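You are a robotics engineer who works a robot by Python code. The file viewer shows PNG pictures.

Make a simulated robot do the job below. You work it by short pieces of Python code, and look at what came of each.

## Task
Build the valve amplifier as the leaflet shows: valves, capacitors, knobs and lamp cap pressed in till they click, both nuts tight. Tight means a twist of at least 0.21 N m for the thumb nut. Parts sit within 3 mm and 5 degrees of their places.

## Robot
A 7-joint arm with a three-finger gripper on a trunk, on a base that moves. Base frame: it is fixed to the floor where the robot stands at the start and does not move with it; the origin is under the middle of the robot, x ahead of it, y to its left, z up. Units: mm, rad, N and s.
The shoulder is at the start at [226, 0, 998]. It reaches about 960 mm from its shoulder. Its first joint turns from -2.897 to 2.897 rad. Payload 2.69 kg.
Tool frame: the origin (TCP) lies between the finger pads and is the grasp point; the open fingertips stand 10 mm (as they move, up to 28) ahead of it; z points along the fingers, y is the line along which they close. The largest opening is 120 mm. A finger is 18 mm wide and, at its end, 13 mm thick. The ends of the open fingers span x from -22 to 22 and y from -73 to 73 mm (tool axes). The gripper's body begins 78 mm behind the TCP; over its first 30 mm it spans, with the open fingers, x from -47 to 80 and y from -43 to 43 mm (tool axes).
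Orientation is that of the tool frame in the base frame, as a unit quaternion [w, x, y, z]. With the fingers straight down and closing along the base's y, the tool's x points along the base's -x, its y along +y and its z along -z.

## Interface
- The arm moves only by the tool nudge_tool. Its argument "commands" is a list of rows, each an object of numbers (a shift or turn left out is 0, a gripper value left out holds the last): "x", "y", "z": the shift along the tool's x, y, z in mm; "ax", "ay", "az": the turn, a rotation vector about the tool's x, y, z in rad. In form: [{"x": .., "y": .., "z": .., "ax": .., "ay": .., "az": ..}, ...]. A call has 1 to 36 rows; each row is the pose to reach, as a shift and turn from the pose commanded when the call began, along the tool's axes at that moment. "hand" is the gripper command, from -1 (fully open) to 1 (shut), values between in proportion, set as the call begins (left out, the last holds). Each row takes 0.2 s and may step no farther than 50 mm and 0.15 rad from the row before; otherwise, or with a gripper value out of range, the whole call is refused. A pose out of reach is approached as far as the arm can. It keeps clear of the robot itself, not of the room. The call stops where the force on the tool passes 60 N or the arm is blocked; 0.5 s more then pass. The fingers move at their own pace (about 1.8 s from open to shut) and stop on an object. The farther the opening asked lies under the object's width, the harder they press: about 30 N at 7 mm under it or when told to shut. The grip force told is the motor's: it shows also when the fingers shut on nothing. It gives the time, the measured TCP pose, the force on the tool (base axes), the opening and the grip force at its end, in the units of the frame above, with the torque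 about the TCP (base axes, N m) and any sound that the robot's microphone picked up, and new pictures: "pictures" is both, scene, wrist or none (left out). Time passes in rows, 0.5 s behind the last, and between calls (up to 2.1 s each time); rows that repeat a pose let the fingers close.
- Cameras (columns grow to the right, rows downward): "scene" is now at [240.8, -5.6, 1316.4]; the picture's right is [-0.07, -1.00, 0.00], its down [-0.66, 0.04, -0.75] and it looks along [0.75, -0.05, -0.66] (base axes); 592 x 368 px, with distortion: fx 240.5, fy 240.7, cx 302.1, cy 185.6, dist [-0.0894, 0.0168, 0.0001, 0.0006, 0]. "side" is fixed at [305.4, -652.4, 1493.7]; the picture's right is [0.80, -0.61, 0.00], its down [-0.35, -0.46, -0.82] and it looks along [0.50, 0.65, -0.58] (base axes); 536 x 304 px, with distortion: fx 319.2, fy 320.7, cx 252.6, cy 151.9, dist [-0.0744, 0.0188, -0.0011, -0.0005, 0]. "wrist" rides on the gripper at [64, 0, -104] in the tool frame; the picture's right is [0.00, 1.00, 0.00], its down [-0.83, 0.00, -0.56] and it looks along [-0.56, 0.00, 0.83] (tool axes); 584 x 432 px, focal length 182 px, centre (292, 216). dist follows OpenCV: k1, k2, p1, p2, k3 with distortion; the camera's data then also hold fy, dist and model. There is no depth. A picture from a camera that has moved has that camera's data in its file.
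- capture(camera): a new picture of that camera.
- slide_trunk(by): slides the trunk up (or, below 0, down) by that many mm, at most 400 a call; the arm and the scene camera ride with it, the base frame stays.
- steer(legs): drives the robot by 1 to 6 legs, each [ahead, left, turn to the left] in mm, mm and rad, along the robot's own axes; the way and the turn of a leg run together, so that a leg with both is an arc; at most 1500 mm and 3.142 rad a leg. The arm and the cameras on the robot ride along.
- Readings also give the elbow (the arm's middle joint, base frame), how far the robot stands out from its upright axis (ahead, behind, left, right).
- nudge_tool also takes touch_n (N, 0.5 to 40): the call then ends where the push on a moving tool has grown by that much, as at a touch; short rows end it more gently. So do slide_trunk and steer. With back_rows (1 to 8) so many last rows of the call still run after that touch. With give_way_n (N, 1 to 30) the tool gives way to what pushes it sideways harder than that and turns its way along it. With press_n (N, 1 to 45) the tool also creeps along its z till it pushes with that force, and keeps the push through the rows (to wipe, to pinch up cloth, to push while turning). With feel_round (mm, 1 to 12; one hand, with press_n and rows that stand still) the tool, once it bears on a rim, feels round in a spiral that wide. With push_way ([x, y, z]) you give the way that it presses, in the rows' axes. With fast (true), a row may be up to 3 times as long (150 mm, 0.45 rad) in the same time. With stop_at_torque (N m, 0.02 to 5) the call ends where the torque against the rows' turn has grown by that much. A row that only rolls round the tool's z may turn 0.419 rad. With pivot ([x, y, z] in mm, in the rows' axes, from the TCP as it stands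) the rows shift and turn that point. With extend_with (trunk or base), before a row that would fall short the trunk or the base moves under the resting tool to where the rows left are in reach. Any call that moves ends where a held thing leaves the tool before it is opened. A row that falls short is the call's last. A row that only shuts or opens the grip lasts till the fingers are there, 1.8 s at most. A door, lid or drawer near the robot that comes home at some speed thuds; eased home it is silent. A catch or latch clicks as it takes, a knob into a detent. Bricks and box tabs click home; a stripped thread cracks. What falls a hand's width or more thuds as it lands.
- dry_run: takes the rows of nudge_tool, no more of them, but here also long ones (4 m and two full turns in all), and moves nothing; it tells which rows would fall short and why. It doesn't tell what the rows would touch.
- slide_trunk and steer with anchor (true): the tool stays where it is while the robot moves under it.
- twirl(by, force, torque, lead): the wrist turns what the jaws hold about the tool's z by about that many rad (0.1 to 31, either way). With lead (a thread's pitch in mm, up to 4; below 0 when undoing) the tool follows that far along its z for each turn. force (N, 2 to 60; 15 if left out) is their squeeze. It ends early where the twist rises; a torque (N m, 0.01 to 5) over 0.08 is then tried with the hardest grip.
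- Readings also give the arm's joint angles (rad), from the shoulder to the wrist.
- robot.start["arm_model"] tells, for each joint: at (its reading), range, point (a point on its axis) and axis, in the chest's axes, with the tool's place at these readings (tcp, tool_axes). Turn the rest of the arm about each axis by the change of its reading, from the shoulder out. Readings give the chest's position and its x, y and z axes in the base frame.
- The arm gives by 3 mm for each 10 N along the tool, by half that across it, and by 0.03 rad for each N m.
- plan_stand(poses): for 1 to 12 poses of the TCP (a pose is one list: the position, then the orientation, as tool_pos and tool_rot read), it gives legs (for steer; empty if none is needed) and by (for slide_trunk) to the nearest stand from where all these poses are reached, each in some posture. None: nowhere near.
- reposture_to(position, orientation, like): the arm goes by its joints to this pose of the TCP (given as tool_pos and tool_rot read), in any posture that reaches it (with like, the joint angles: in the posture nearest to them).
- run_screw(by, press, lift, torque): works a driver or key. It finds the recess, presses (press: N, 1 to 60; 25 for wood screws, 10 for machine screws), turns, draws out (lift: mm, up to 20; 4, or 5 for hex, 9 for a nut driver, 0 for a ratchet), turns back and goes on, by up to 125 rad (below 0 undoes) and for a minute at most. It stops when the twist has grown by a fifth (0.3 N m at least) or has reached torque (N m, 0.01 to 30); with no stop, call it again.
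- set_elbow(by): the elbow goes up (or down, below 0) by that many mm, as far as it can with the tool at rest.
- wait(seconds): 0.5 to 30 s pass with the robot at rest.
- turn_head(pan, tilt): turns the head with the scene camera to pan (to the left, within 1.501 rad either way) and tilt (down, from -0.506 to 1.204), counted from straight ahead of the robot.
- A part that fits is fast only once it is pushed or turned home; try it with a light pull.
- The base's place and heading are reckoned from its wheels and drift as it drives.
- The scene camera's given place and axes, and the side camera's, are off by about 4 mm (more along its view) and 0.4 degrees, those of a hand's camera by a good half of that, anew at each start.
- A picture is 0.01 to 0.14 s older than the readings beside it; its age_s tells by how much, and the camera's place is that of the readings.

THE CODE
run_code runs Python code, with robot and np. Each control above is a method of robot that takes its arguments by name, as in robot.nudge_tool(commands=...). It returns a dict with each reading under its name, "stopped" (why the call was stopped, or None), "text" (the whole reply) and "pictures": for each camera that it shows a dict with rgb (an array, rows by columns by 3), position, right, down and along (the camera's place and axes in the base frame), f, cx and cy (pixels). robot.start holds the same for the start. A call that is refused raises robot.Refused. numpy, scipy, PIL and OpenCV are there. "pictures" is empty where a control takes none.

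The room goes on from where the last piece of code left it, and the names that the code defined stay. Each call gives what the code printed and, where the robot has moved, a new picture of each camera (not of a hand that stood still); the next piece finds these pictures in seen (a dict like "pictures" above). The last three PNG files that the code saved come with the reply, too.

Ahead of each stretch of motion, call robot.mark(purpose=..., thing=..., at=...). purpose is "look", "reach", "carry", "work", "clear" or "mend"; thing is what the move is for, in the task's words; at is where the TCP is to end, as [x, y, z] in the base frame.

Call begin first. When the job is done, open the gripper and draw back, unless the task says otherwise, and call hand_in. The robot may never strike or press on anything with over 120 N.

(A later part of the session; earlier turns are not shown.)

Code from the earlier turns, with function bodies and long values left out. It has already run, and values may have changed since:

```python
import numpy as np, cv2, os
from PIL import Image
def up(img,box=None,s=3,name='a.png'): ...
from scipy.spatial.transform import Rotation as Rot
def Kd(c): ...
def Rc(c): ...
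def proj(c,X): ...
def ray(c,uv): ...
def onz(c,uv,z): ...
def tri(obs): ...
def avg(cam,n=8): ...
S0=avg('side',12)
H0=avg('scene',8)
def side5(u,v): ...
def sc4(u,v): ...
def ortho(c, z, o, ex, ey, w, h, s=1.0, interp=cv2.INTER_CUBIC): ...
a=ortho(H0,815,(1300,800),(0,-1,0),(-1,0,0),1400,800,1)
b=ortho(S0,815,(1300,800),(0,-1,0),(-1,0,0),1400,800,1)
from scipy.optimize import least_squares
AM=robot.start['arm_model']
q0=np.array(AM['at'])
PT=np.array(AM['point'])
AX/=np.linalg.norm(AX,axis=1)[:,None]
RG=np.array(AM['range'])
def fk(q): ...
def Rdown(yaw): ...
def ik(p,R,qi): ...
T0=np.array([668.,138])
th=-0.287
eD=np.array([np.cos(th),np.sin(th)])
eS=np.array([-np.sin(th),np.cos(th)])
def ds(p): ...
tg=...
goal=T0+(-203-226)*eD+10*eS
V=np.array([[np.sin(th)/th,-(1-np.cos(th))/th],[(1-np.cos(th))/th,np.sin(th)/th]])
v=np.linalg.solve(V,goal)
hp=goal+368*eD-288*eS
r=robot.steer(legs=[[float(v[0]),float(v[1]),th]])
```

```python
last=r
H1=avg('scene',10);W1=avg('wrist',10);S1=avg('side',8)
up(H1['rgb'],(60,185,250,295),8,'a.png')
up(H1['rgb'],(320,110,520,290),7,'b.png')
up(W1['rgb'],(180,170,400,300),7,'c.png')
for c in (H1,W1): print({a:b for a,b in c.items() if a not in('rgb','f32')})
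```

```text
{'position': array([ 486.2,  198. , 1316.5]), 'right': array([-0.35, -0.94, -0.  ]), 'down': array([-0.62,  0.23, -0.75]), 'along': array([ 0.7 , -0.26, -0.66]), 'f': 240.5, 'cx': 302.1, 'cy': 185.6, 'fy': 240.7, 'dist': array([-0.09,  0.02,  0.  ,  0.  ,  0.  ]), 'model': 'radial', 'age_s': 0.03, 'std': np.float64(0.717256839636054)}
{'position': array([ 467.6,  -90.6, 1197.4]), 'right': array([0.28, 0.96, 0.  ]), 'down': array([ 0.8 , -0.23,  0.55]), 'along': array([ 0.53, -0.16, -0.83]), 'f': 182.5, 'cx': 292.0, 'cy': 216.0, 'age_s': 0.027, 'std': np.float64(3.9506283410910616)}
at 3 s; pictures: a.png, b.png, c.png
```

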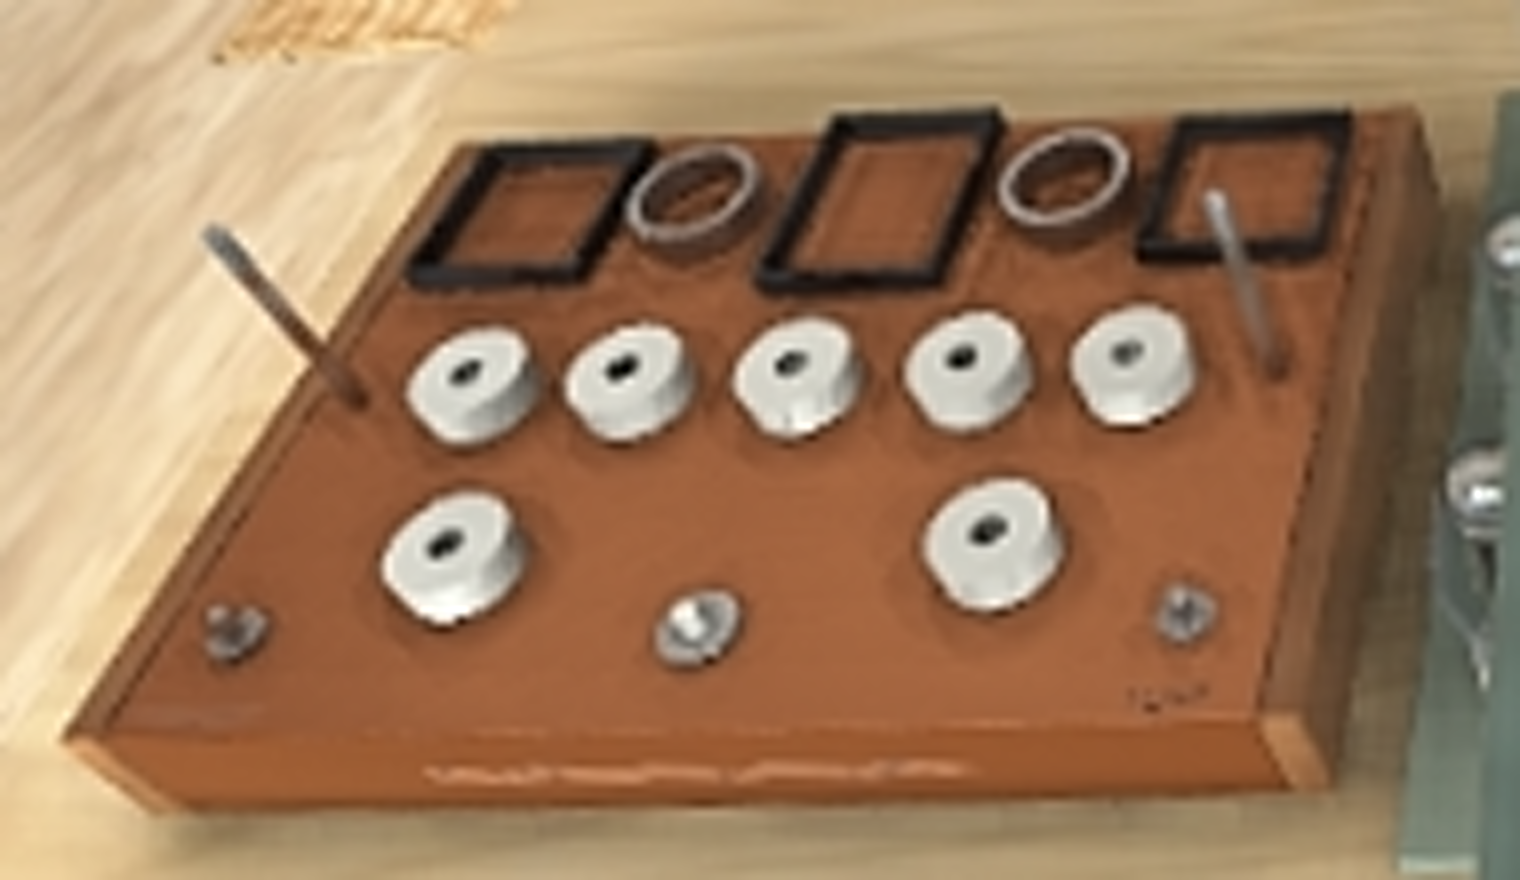

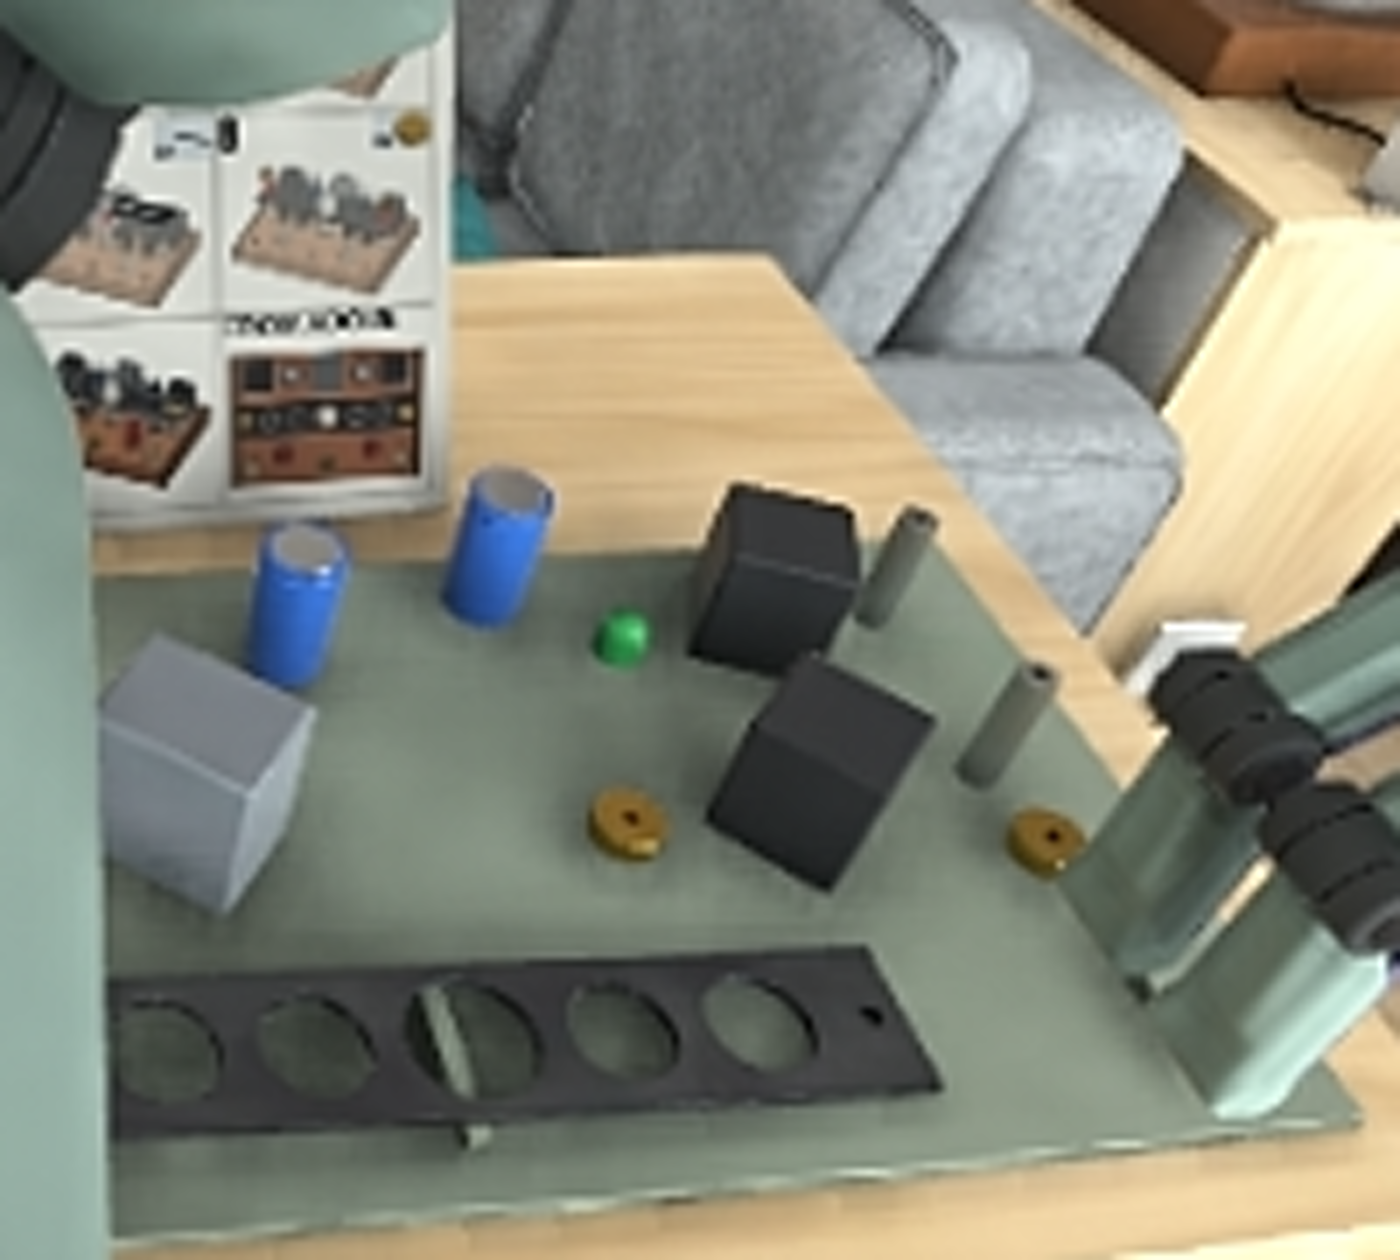

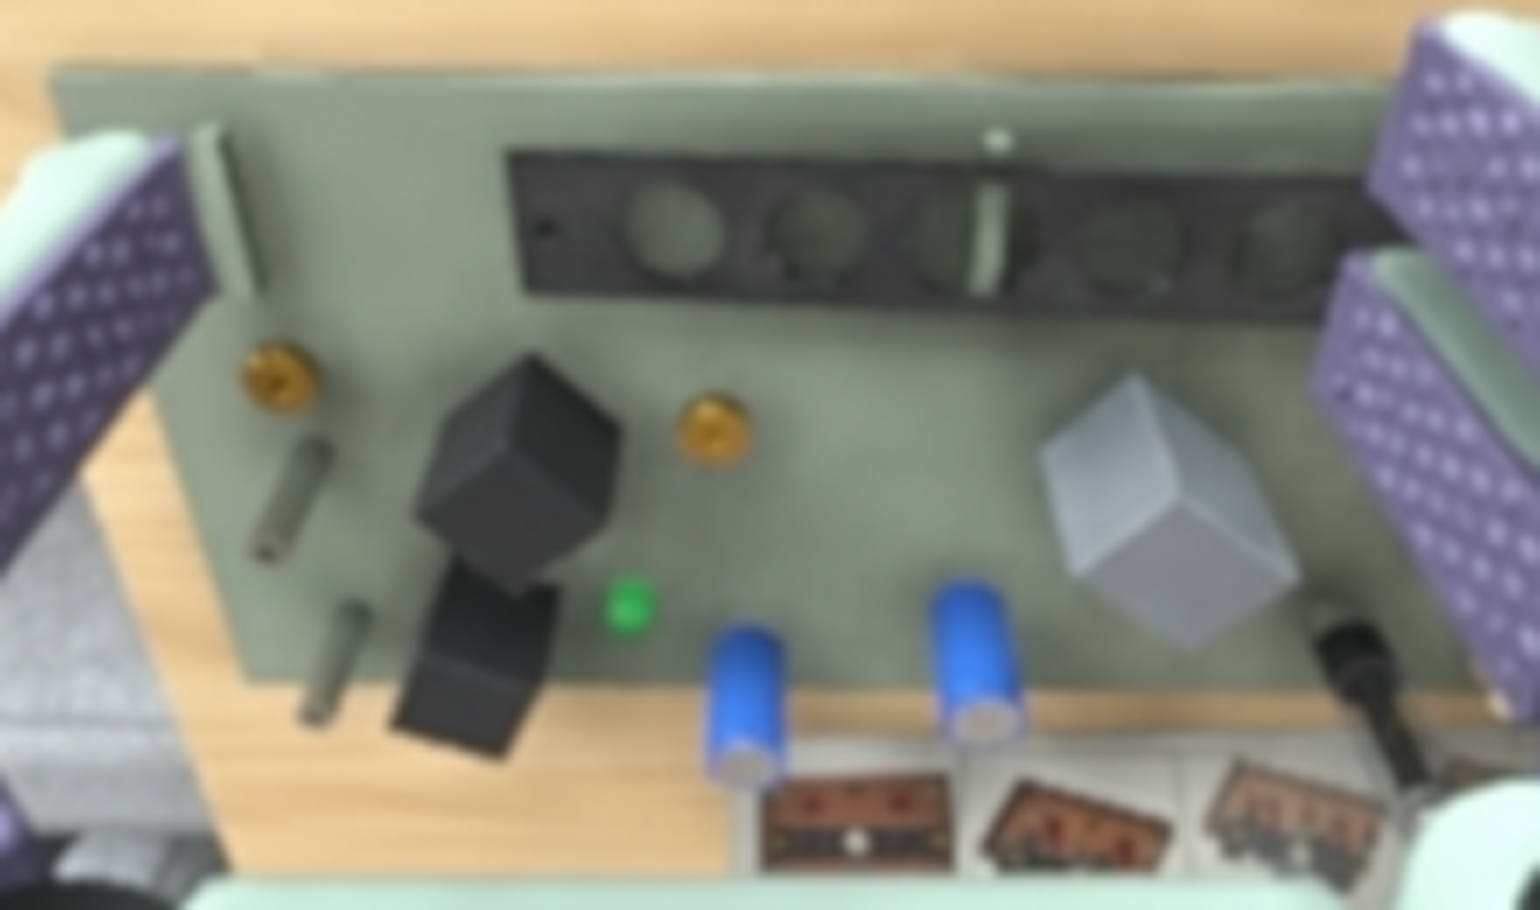

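```python
np.set_printoptions(precision=4)
def q2R(q): return Rot.from_quat([q[1],q[2],q[3],q[0]]).as_matrix()
for c in (seen['wrist'],W1): print(c['position'],c['right'],c['down'],c['along'])
for rr,c in ((robot.start,robot.start['pictures']['wrist']),(last,seen['wrist']),(last,W1)):
    R=q2R(rr['tool_rot']);print(R.T@(c['position']-np.array(rr['tool_pos'])),Rc(c)@R)
print(last['tool_rot'],last['tool_pos'])
np.set_printoptions(precision=2)
RW=Rot.from_euler('z',th).as_matrix(); OW=np.r_[T0,0]
def toW(p): return RW.T@(np.array(p,float)-OW)
def toB(p): return RW@np.array(p,float)+OW
def camW(c):
    c=dict(c)
    if c.get('W'): return c
    c['position']=toW(c['position'])
    for k in('right','down','along'): c[k]=RW.T@np.array(c[k])
    c['W']=True
    return c
h0,h1,w1,s1=camW(H0),camW(H1),camW(W1),camW(S0)
def zz(box,s): return lambda u,v:(box[0]+(u+.5)/s-.5,box[1]+(v+.5)/s-.5)
A=zz((60,185),8);B=zz((320,110),7);C=zz((180,170),7)
for n,b,c,s_ in [('cap1',(305,548),(985,720),(642,613)),('cap2',(512,489),(746,765),(761,700)),('nut1',(631,818),(714,432),(559,834)),('nut2',(1053,835),(277,383),(655,1074)),('sp1',(1040,673),(267,550),(742,991)),('sp2',(921,516),(316,714),(897,936)),('ph',(872,1017),(546,229),(456,963)),('greyF',(246,793),(1178,492),(500,616)),('greyR',(316,712),(1075,572),(526,560)),('greyB',(160,636),(1190,652),(455,545)),('matFR',(1362,1118),(48,68),None),('platFR',(944,1088),(506,151),(415,1002)),('platBR',(866,946),(524,293),(514,968))]:
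    print(n,*tri([(h1,B(*b)),(w1,C(*c))]),tri([(h1,B(*b)),(w1,C(*c)),(s1,side5(*s_))]) if s_ else '')
S12=zz((185,80),12)
for n,a,b,s_ in [('s1',(466,371),(259,411),(340,207)),('s2',(622,367),(305,418),(376,268)),('s3',(791,362),(357,426),(414,331)),('s4',(961,357),(410,433),(456,399)),('s5',(1127,351),(463,440),(497,464)),('r1',(444,543),(233,457),None),('r2',(988,530),(395,482),(301,462)),('studR',(1213,197),(489,378),(527,345)),('studL',(212,232),(189,343),None),('ringL',(692,192),(351,372),(562,222)),('ringR',(1065,177),(470,387),(675,377))]:
    o=[(h1,A(*a)),(h0,sc4(*b))]+([(s1,S12(*s_))] if s_ else [])
    print(n,*tri(o))
```

```text
[ 467.6  -90.6 1197.4] [0.2802 0.9599 0.0001] [ 0.7989 -0.2334  0.5543] [ 0.5321 -0.1552 -0.8324]
[ 467.6  -90.6 1197.4] [0.2802 0.9599 0.0001] [ 0.7989 -0.2334  0.5543] [ 0.5321 -0.1552 -0.8324]
[  63.3015   -0.6734 -103.7   ] [[ 0.0024  1.      0.    ]
 [-0.8323  0.002  -0.5544]
 [-0.5544  0.0013  0.8323]]
[  63.245    -0.3633 -101.9431] [[ 0.0049  0.9999 -0.0018]
 [-0.8335  0.0029 -0.5524]
 [-0.5524  0.0042  0.8336]]
[  63.245    -0.3633 -101.9431] [[ 0.0049  0.9999 -0.0018]
 [-0.8335  0.0029 -0.5524]
 [-0.5524  0.0042  0.8336]]
[0.001, 0.144, 0.99, -0.001] [528.5, -108.5, 1095.6]
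cap1 [ 291.24 -196.25  863.97] [array([-0.2 ,  2.16]), array([-0.2 ,  2.23])] (array([ 281.4 , -194.46,  873.05]), [array([0.63, 2.16]), array([1.2 , 2.62]), array([0.29, 0.63])])
cap2 [ 320.32 -292.58  864.34] [array([-0.31,  2.32]), array([-0.39,  2.46])] (array([ 309.91, -289.11,  872.82]), [array([0.5 , 2.47]), array([0.71, 2.69]), array([0.33, 0.32])])
nut1 [ 180.43 -303.03  819.76] [array([0.17, 2.4 ]), array([-0.11,  2.36])] (array([ 176.88, -301.12,  824.76]), [array([0.58, 2.31]), array([0.49, 2.52]), array([-0.  ,  0.33])])
nut2 [ 154.23 -461.42  824.81] [array([0.33, 2.43]), array([-0.11,  2.5 ])] (array([ 154.13, -461.39,  824.84]), [array([0.35, 2.46]), array([-0.12,  2.47]), array([ 0.02, -0.05])])
sp1 [ 199.92 -462.68  864.66] [array([-0.06,  2.59]), array([-0.49,  2.77])] (array([ 197.45, -460.61,  867.21]), [array([0.18, 2.65]), array([-0.23,  2.78]), array([0.08, 0.  ])])
sp2 [ 294.65 -466.23  860.79] [array([-0.4 ,  2.57]), array([-0.74,  2.79])] (array([ 286.63, -460.6 ,  867.63]), [array([0.19, 2.71]), array([-0.06,  2.93]), array([0.19, 0.12])])
ph [  91.99 -357.76  816.9 ] [array([0.44, 1.89]), array([0.08, 1.88])] (array([  91.53, -357.59,  817.24]), [array([0.53, 1.98]), array([0.11, 1.78]), array([ 0.13, -0.11])])
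greyF [ 164.05 -142.45  870.59] [array([0.04, 2.16]), array([-0.07,  2.14])] (array([ 191.67, -142.54,  850.16]), [array([-3.59, -1.19]), array([-4.01,  4.9 ]), array([-4.73,  2.42])])
greyR [ 196.21 -174.24  874.94] [array([-0.04,  1.74]), array([-0.11,  1.75])] (array([ 196.46, -169.91,  893.54]), [array([-0.48, -3.43]), array([3.17, 7.5 ]), array([-4.67,  7.52])])
greyB [ 238.14 -126.17  874.06] [array([-0.1 ,  1.76]), array([-0.09,  1.78])] (array([ 196.05, -126.76,  907.17]), [array([5.05, 4.53]), array([6.65, 0.41]), array([ 4.02, -1.  ])])
matFR [  31.17 -503.56  825.82] [array([1.22, 2.28]), array([0.68, 2.48])] 
platFR [  60.91 -366.85  820.65] [array([0.63, 2.03]), array([0.2 , 2.05])] (array([  63.63, -370.1 ,  814.2 ]), [array([0.14, 2.31]), array([-0.56,  1.85]), array([ 0.14, -0.45])])
platBR [ 117.97 -367.97  818.87] [array([0.43, 2.26]), array([0.03, 2.25])] (array([ 119.69, -369.7 ,  815.46]), [array([0.21, 2.42]), array([-0.35,  2.08]), array([ 0.12, -0.31])])
s1 [177.78 431.31 868.5 ] [array([-0.18,  0.51]), array([ 0.23, -0.1 ]), array([ 0.07, -0.15])]
s2 [178.39 382.51 866.64] [array([-0.19,  0.68]), array([0.35, 0.03]), array([ 0.12, -0.35])]
s3 [177.64 328.51 866.79] [array([-0.03,  0.79]), array([ 0.16, -0.12]), array([ 0.18, -0.28])]
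s4 [177.71 275.82 866.43] [array([0.08, 0.72]), array([0.11, 0.  ]), array([ 0.21, -0.37])]
s5 [176.86 224.38 867.59] [array([0.21, 0.64]), array([-0.07, -0.07]), array([ 0.23, -0.27])]
r1 [120.56 412.9  862.75] [array([-0.37,  0.32]), array([ 0.3 , -0.15])]
r2 [115.88 249.   866.91] [array([0.22, 0.68]), array([-0.18, -0.26]), array([ 0.22, -0.09])]
studR [176.85 181.38 932.3 ] [array([0.44, 0.57]), array([-0.32, -0.12]), array([ 0.25, -0.2 ])]
studL [182.97 480.56 928.62] [array([-0.35,  0.28]), array([ 0.28, -0.13])]
ringL [251.76 389.61 867.97] [array([0.04, 0.19]), array([ 0.03, -0.02]), array([ 0.04, -0.1 ])]
ringR [253.16 264.47 865.85] [array([0.08, 0.37]), array([0.07, 0.08]), array([ 0.12, -0.29])]
at 3 s; pictures: none, as the robot has not moved
```

```python
CT=np.array([63.5,0,-103.5]); RCT=np.array([[0,1,0],[-0.8323,0,-0.5544],[-0.5544,0,0.8323]]); RCT/=np.linalg.norm(RCT,axis=1)[:,None]
def orth(M):
    u,_,vt=np.linalg.svd(M);return u@vt
def tool_from_cam(c):
    c=camW(c);R=orth(Rc(c).T@RCT);return c['position']-R@CT,R
def pose():
    c=robot.capture(camera='wrist')['pictures']['wrist'];return tool_from_cam(c)
def Y(deg): return Rdown(np.radians(deg))
def desc(R):
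    yaw=np.degrees(np.arctan2(-R[0,1],R[1,1]));return 'yaw %.2f zaxis(mrad) %s'%(yaw,(R[:2,2]*1000).round(1))
def hand(g): return float(np.clip(1-g/60.,-1,1))
def path(p0,R0,wps,step=40,rstep=0.13,blend=30,ease=True):
    # wps: [(p,R)], rounded corners, eased ends
    P=[np.array(p0,float)]+[np.array(w[0],float) for w in wps];Rs=[R0]+[w[1] for w in wps]
    rv=[np.zeros(3)]
    # dense samples in a cost metric (1 = one row)
    pts=[];rots=[];cost=[]
    for i in range(len(wps)):
        dr=Rot.from_matrix(Rs[i+1]@Rs[i].T).as_rotvec()
        st=wps[i][2] if len(wps[i])>2 else step
        c=max(np.linalg.norm(P[i+1]-P[i])/st,np.linalg.norm(dr)/rstep,1e-3);n=max(int(c*40),1)
        for k in range(n):
            t=k/n;pts.append(P[i]+t*(P[i+1]-P[i]));rots.append(Rot.from_rotvec(dr*t).as_matrix()@Rs[i])
    pts.append(P[-1]);rots.append(Rs[-1]);pts=np.array(pts);rots=np.array(rots)
    w=int(40*blend/step) if blend else 0
    if ease: w=max(w,1)
    if w>0:
        k=np.ones(2*w+1)/(2*w+1)
        pp=np.r_[[pts[0]]*(2*w),pts,[pts[-1]]*(2*w)];rr=np.r_[[rots[0]]*(2*w),rots,[rots[-1]]*(2*w)]
        pts=np.stack([np.convolve(pp[:,j],k,'valid') for j in range(3)],1)
        rots=np.stack([np.convolve(rr.reshape(-1,9)[:,j],k,'valid') for j in range(9)],1).reshape(-1,3,3)
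    n=max(int(np.ceil((len(pts)-1)/40.)),1)
    idx=np.round(np.linspace(0,len(pts)-1,n+1)).astype(int)[1:]
    return [(pts[i],orth(rots[i])) for i in idx]
def rows(p0,R0,pl):
    out=[]
    for p,R in pl:
        d=R0.T@(p-p0);a=Rot.from_matrix(R0.T@R).as_rotvec()
        out.append(dict(zip(['x','y','z','ax','ay','az'],[round(float(x),5) for x in np.r_[d,a]])))
    return out
LOG=[];ST={}
def report(r,full=False):
    global last;last=r
    p,R=pose();ST['p'],ST['R']=p,R
    pr=toW(r['tool_pos']);Rr=RW.T@q2R(r['tool_rot']);LOG.append((p,R,pr,Rr))
    print('t',r['time_s'],'stop',r['stopped'],'| cam-tcp',p,desc(R),'| read',pr,'| F',RW.T@np.array(r['wrist_force']),'M',RW.T@np.array(r['moment']),'gap',r['finger_gap'],'grip',r['grasp_force'],'q',r['joint angles'])
    skip=('time_s','tool_pos','tool_rot','wrist_force','moment','finger_gap','grasp_force','joint angles','elbow','trunk travel','robot x','stands out','chest','head pan')
    for l in r['text'].split('\n'):
        if full or not l.startswith(skip): print('   ',l)
    return r
def go(wps,gap=None,step=40,blend=30,dry=False,base=None,ease=True,rstep=0.13,**kw):
    p0,R0=base if base is not None else pose()
    rw=rows(p0,R0,path(p0,R0,wps,step=step,blend=blend,ease=ease,rstep=rstep))
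    if dry: print(len(rw),robot.dry_run(commands=rw)['text']);return
    if gap is not None: kw['hand']=hand(gap)
    r=robot.nudge_tool(commands=rw,**kw);report(r);print('    rows',len(rw),'miss',ST['p']-np.array(wps[-1][0]));return r
def mark(purpose,thing,p): robot.mark(purpose=purpose,thing=thing,at=[round(float(x),1) for x in toB(p)])
p,R=pose();print(p,desc(R))
wp=[([285,-195,955],Y(90))]
go(wp,dry=True)
```

```text
[ -64.   -275.78 1093.89] yaw 0.17 zaxis(mrad) [-0.1  0.2]
14 every row is in reach
at 3 s; pictures: scene, wrist, side
```

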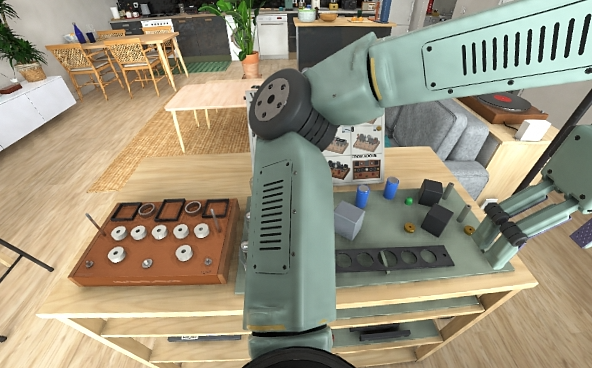

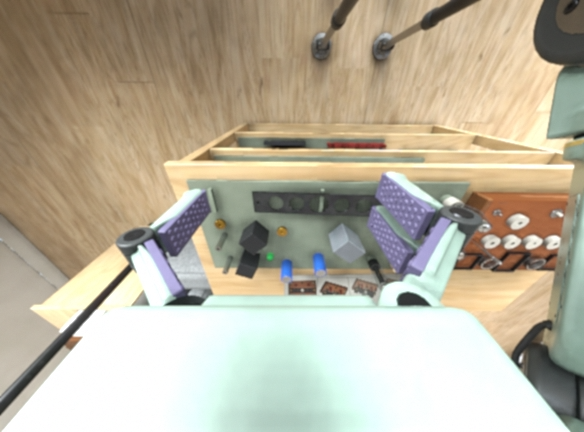

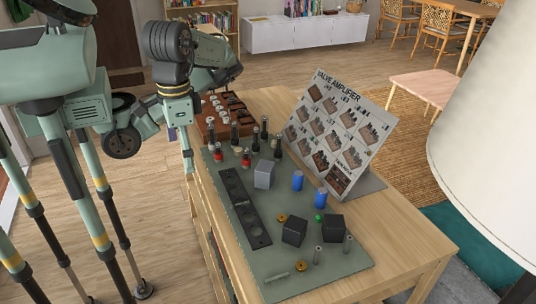

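```python
mark('reach','capacitor',[285,-195,955])
r=go(wp,gap=60)
def wshot(n=4):
    c=camW(avg('wrist',n)); c['cx']-=.5;c['cy']-=.5; c['tp'],c['tR']=tool_from_cam(c); return c
w2=wshot()
up(w2['rgb'],(112,60,472,320),4,'a.png')
```

```text
t 6.2 stop None | cam-tcp [ 286.32 -195.57  956.52] yaw 90.19 zaxis(mrad) [0.8 3.4] | read [ 285.48 -196.42  957.6 ] | F [-0.26 -0.18  1.3 ] M [0.01 0.   0.01] gap 59.6 grip 0.1 q [-0.41, 1.888, 1.398, 1.531, 1.255, 1.749, 0.396]
    joints allow a turn about the tool's z of: [2.618, -3.491]
    rows 14 miss [ 1.32 -0.57  1.52]
at 6 s; pictures: scene, wrist, side, a.png
```

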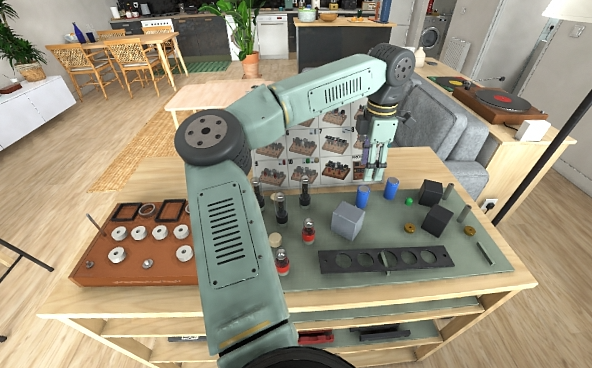

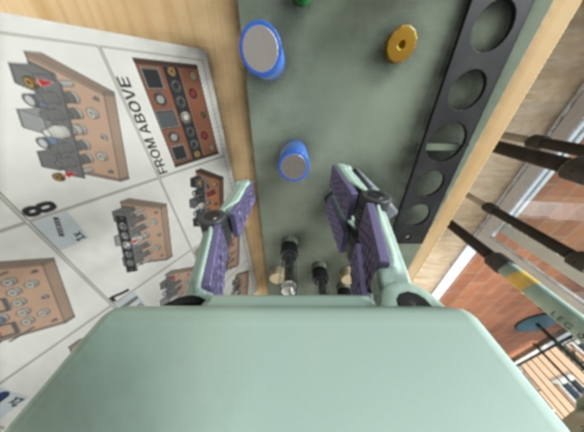

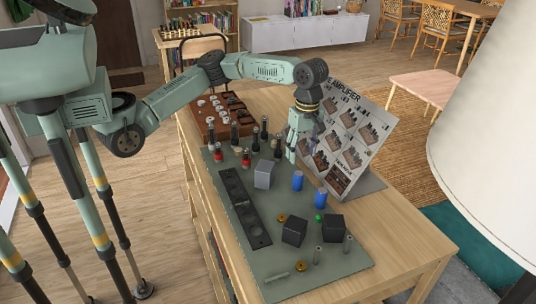

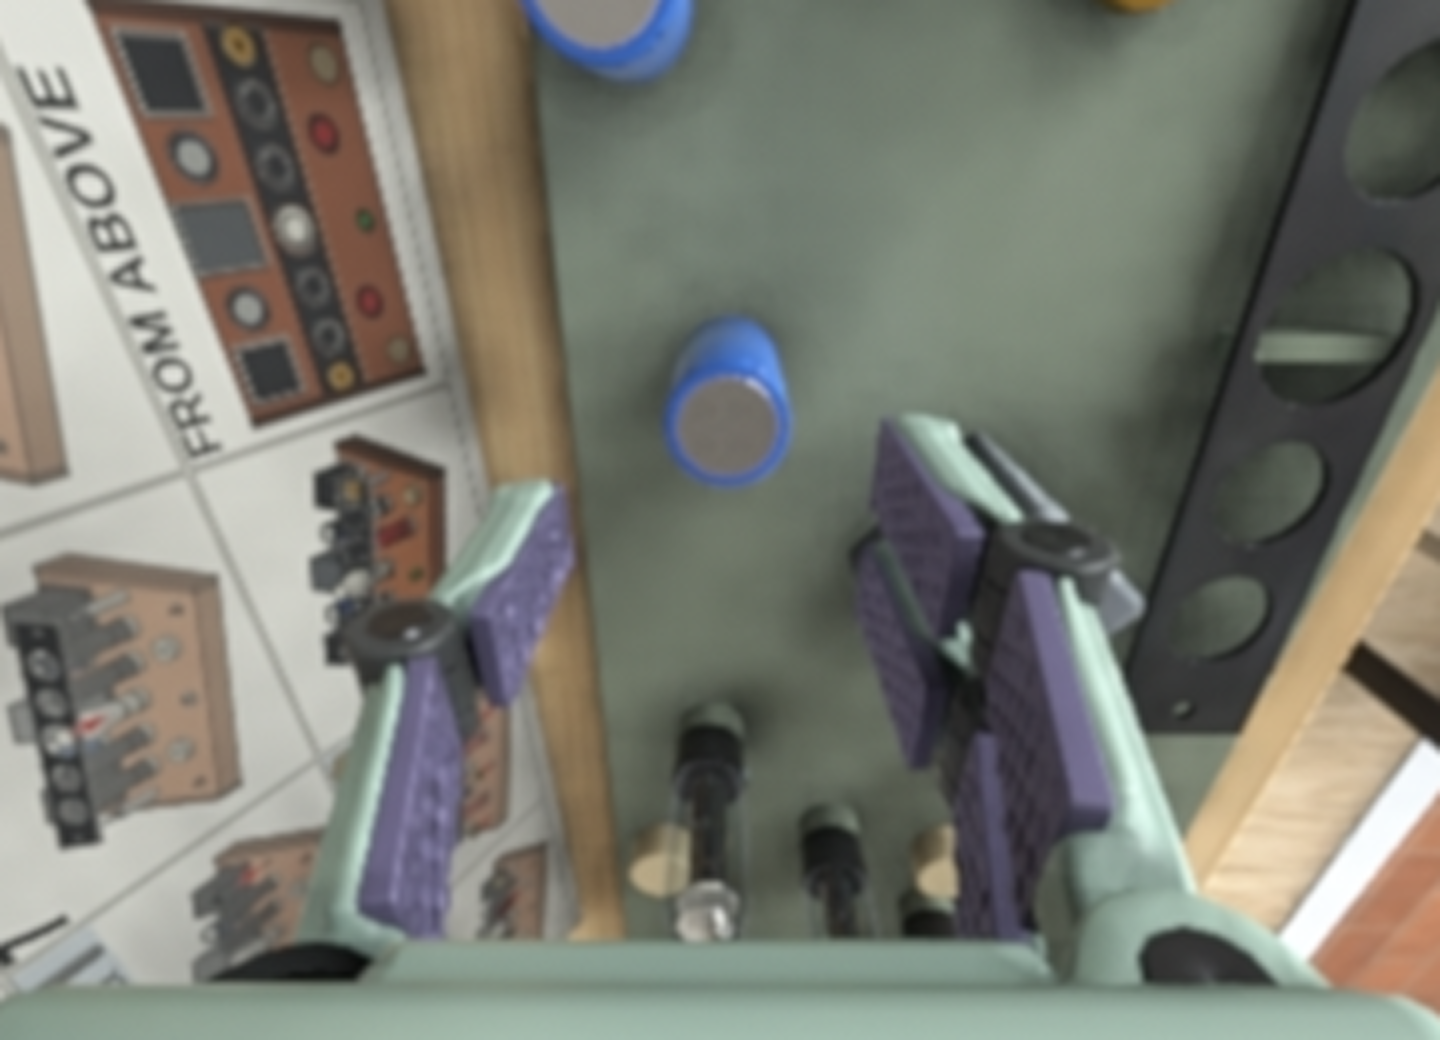

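```python
from scipy.ndimage import map_coordinates,gaussian_filter1d
w1=camW(W1);w1['cx']-=.5;w1['cy']-=.5;w1['tp'],w1['tR']=tool_from_cam(w1)
def lin(c):
    if 'lin' not in c: c['lin']=(c['f32']/255.)
    return c['lin']
def samp(c,uv):
    im=lin(c);return np.stack([map_coordinates(im[...,k],[uv[:,1],uv[:,0]],order=3,mode='nearest',prefilter=True) for k in range(3)],1) if False else cv2.remap(im,uv[None,:,0].astype(np.float32),uv[None,:,1].astype(np.float32),cv2.INTER_LANCZOS4)[0]
def edge_along(c,P,N,w,wt=None,minstr=0.01):
    # P: 3D points, N: 3D unit normals, w: half search width mm; wt: colour weights (edge = max rise along N)
    out=[];t=np.linspace(-w,w,41)
    for p,n in zip(P,N):
        uv=proj(c,p+t[:,None]*n)
        if uv.min()<1 or uv[:,0].max()>c['rgb'].shape[1]-2 or uv[:,1].max()>c['rgb'].shape[0]-2: continue
        s=samp(c,uv);L=np.linalg.norm(uv[-1]-uv[0])/40
        g=gaussian_filter1d(s,max(0.5/L,.7),axis=0,order=1,mode='nearest')/L
        g=np.linalg.norm(g,axis=1) if wt is None else g@np.array(wt,float)
        i=int(np.argmax(g))
        if i<3 or i>37 or g[i]<minstr: continue
        d=(g[i-1]-g[i+1])/(2*(g[i-1]-2*g[i]+g[i+1])+1e-12)
        out.append(uv[i]+d*(uv[i+1]-uv[i-1])/2)
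    return np.array(out).reshape(-1,2)
def circ_edges(c,x,y,z,r,w,wt=None,ang=(0,360),n=48,minstr=0.01):
    a=np.radians(np.linspace(ang[0],ang[1],n,endpoint=False));N=np.stack([np.cos(a),np.sin(a),0*a],1)
    return edge_along(c,np.array([x,y,z])+r*N,N,w,wt,minstr)
def fitc(c,x,y,z,r,w=2.,wt=None,ang=(0,360),fixr=False,it=3,n=48,minstr=0.01):
    for k in range(it):
        e=circ_edges(c,x,y,z,r,w,wt,ang,n,minstr);Q=onz(c,e,z)[:,:2]
        f=lambda v:np.linalg.norm(Q-v[:2],axis=1)-(r if fixr else v[2])
        s=least_squares(f,[x,y,r],loss='cauchy',f_scale=0.25);x,y=s.x[:2]
        if not fixr:r=s.x[2]
    res=f(s.x);ok=np.abs(res)<max(0.5,2.5*np.median(np.abs(res)))
    return dict(x=x,y=y,z=z,r=r,e=e[ok],n=int(ok.sum()),rms=float(np.std(res[ok])))
def pf(n,f): print(n,'(%.2f %.2f %.1f) r %.2f n %d rms %.2f'%(f['x'],f['y'],f['z'],f['r'],f['n'],f['rms']))
def view(c,cen,z,half=40,s=10,circs=(),lines=(),name=None,grid=10,gamma=1.):
    # top view: up = +d, right = -s
    hx,hy=(half,half) if np.isscalar(half) else half
    im=ortho(c,z,(cen[0]+hy,cen[1]+hx),(0,-1,0),(-1,0,0),2*hx,2*hy,s,cv2.INTER_LANCZOS4)
    if gamma!=1: im=(255*(im/255.)**gamma).astype(np.uint8)
    im=im.copy()
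    px=lambda d,s_:(int(round(((cen[1]+hx-s_)*s-.5)*16)),int(round(((cen[0]+hy-d)*s-.5)*16)))
    if grid:
        for d in np.arange(np.ceil((cen[0]-hy)/grid)*grid,cen[0]+hy,grid):
            y=px(d,0)[1]//16;cv2.line(im,(0,y),(8,y),(255,255,0));cv2.putText(im,'%d'%d,(9,y+4),0,.38,(255,255,0))
        for s_ in np.arange(np.ceil((cen[1]-hx)/grid)*grid,cen[1]+hx,grid):
            x=px(0,s_)[0]//16;cv2.line(im,(x,0),(x,8),(255,255,0));cv2.putText(im,'%d'%s_,(x-14,20),0,.38,(255,255,0))
    for ci in circs:
        if isinstance(ci,dict):ci=(ci['x'],ci['y'],ci['z'],ci['r'])
        a=np.linspace(0,2*np.pi,37)[:-1];X=np.stack([ci[0]+ci[3]*np.cos(a),ci[1]+ci[3]*np.sin(a),0*a+ci[2]],1)
        for q in onz(c,proj(c,X),z): cv2.circle(im,px(q[0],q[1]),16,(255,0,255),-1,cv2.LINE_AA,4)
    for a,b in lines:
        X=np.linspace(a,b,max(int(np.linalg.norm(np.array(a)-b)/2),2))
        for q in onz(c,proj(c,X),z): cv2.circle(im,px(q[0],q[1]),16,(255,0,255),-1,cv2.LINE_AA,4)
    if name:Image.fromarray(im).save(name)
    return im
D=zz((112,60),4)
for n,a,b in [('cap1',D(728,426),C(985,720)),('cap2',(259,48),C(746,765)),('nut1',(402.5,43),C(714,432))]:
    print(n,*tri([(w2,a),(w1,b)]))
z=872
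p=onz(w2,D(728,426),z);f1=fitc(w2,p[0],p[1],z,12,2,(-1,0,1));pf('cap1',f1);f1o=fitc(w2,f1['x'],f1['y'],z,15,2,(1,0,-1),ang=(10,170));pf('cap1 out',f1o)
p=onz(w2,(259,48),z);f2=fitc(w2,p[0],p[1],z,12,2,(-1,0,1));pf('cap2',f2)
Image.fromarray(np.hstack([view(w2,(f1['x'],f1['y']),z,35,10,[f1,f1o]),view(w2,(f2['x'],f2['y']),z,35,10,[f2])])).save('a.png')
L=[tri([(s1,side5(740,88)),(h0,sc4(693,69))])[0],tri([(s1,side5(856,761)),(h1,B(449,503))])[0]];print(L)
ev=np.array([L[1][0]-L[0][0],0,L[1][2]-L[0][2]]);Ll=np.linalg.norm(ev);ev/=Ll
def leaf(c,s=3.5):
    return ortho(c,L[0][2]+0,(L[0][0],L[0][1]+10),(0,-1,0),ev,L[0][1]-L[1][1]+20,Ll+10,s,cv2.INTER_LANCZOS4)
Image.fromarray(leaf(w2)).save('b.png')
```

```text
cap1 [ 284.   -194.07  864.13] [array([ 0.07, -0.87]), array([0.32, 0.08])]
cap2 [ 312.84 -289.67  863.16] [array([-0.08, -0.52]), array([ 0.1 , -0.04])]
nut1 [ 177.36 -301.12  815.55] [array([ 0.14, -0.53]), array([ 0.15, -0.04])]
cap1 (284.30 -195.55 872.0) r 13.12 n 46 rms 0.15
cap1 out (284.23 -195.39 872.0) r 16.85 n 48 rms 0.06
cap2 (310.73 -287.34 872.0) r 13.57 n 48 rms 0.04
[array([ 513.25,  127.23, 1069.39]), array([ 380.81, -298.67,  811.33])]
at 6 s; pictures: a.png, b.png
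```

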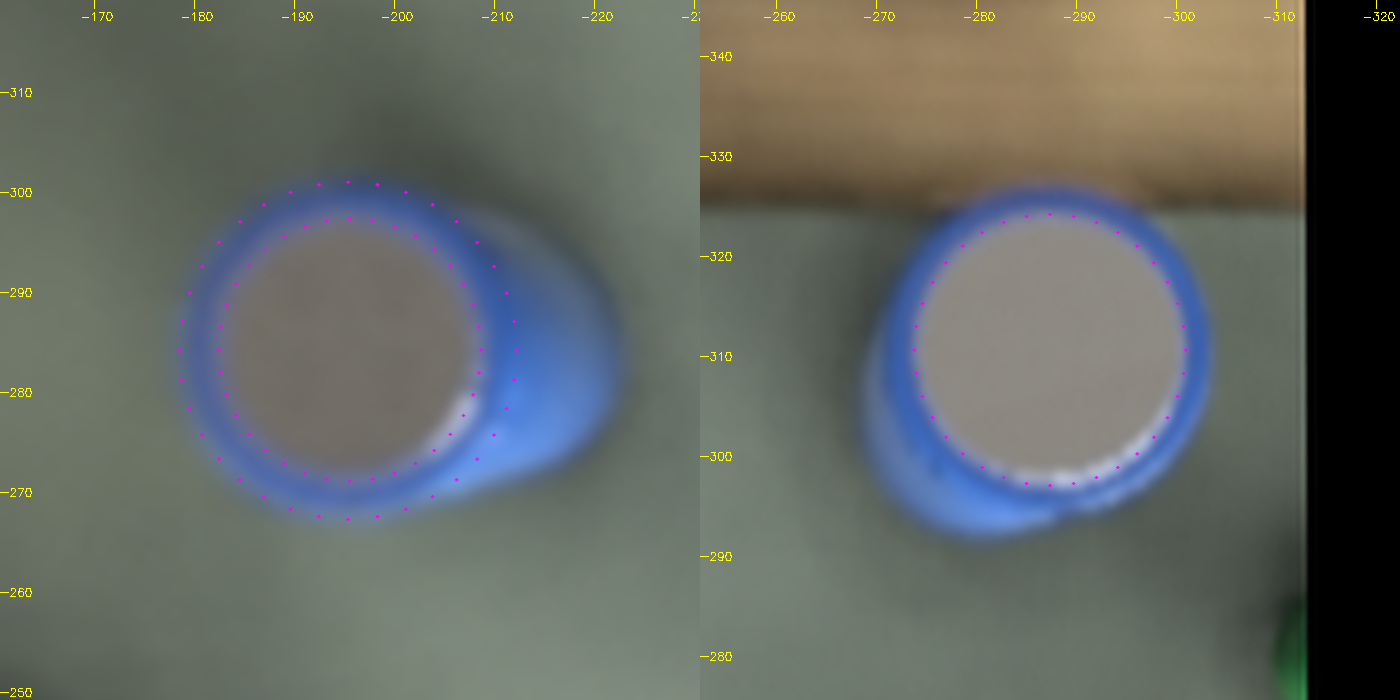

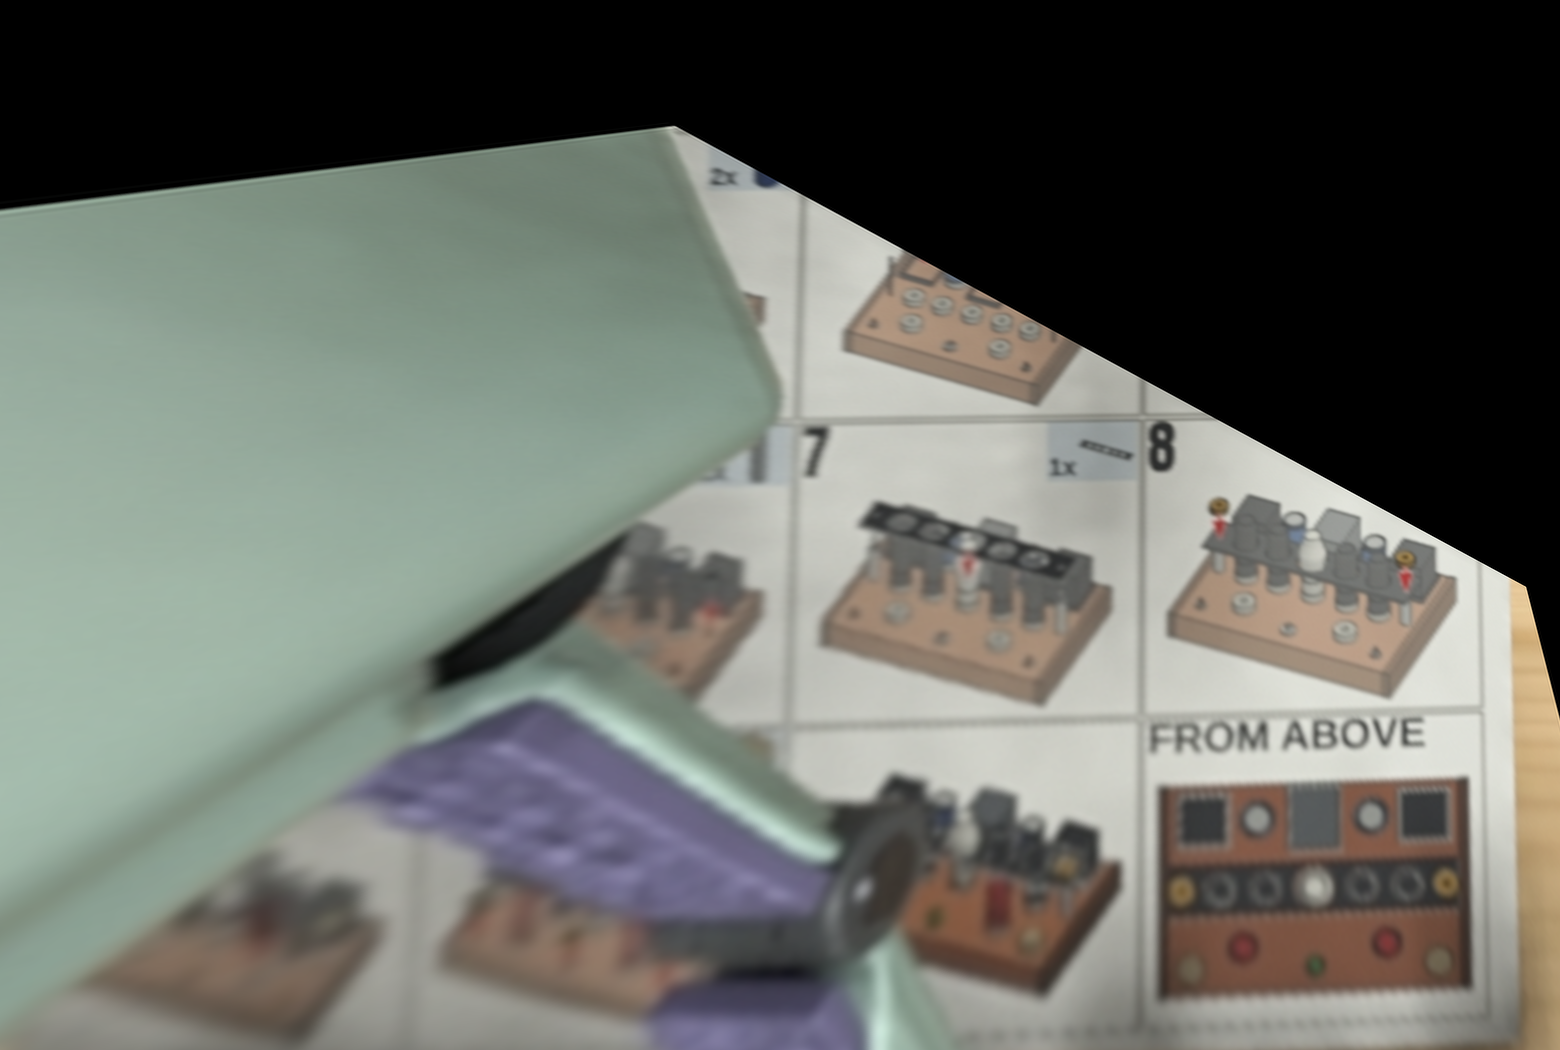

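```python
tc=dict(position=CT,right=RCT[0],down=RCT[1],along=RCT[2],f=182.5,cx=291.5,cy=215.5)
def overlay(c,pts,box,s,name=None,cam=None,col=(255,0,0)):
    im=cv2.resize(c['rgb'][box[1]:box[3],box[0]:box[2]],None,fx=s,fy=s,interpolation=cv2.INTER_LANCZOS4)
    if len(pts):
        for uv in proj(cam or c,pts):
            cv2.circle(im,(int(((uv[0]-box[0]+.5)*s-.5)*16),int(((uv[1]-box[1]+.5)*s-.5)*16)),24,col,-1,cv2.LINE_AA,4)
    if name:Image.fromarray(im).save(name)
    return im
def padpts(g,zt,L=38):
    P=[]
    for y,xs in ((-g/2,[(-9,9)]),(g/2,[(4,22),(-22,-4)])):
        for a,b in xs:
            P+=list(np.linspace([a,y,zt],[b,y,zt],7))+list(np.linspace([a,y,zt],[a,y,zt-L],12))+list(np.linspace([b,y,zt],[b,y,zt-L],12))
    return np.array(P)
a=overlay(w1,padpts(120,10),(130,165,230,285),7,cam=tc);b=overlay(w1,padpts(120,10),(360,165,460,285),7,cam=tc)
Image.fromarray(np.hstack([a,b])).save('a.png')
a=overlay(w2,padpts(59.6,26),(200,150,400,270),7,'b.png',cam=tc)
```

```text
at 6 s; pictures: a.png, b.png
```

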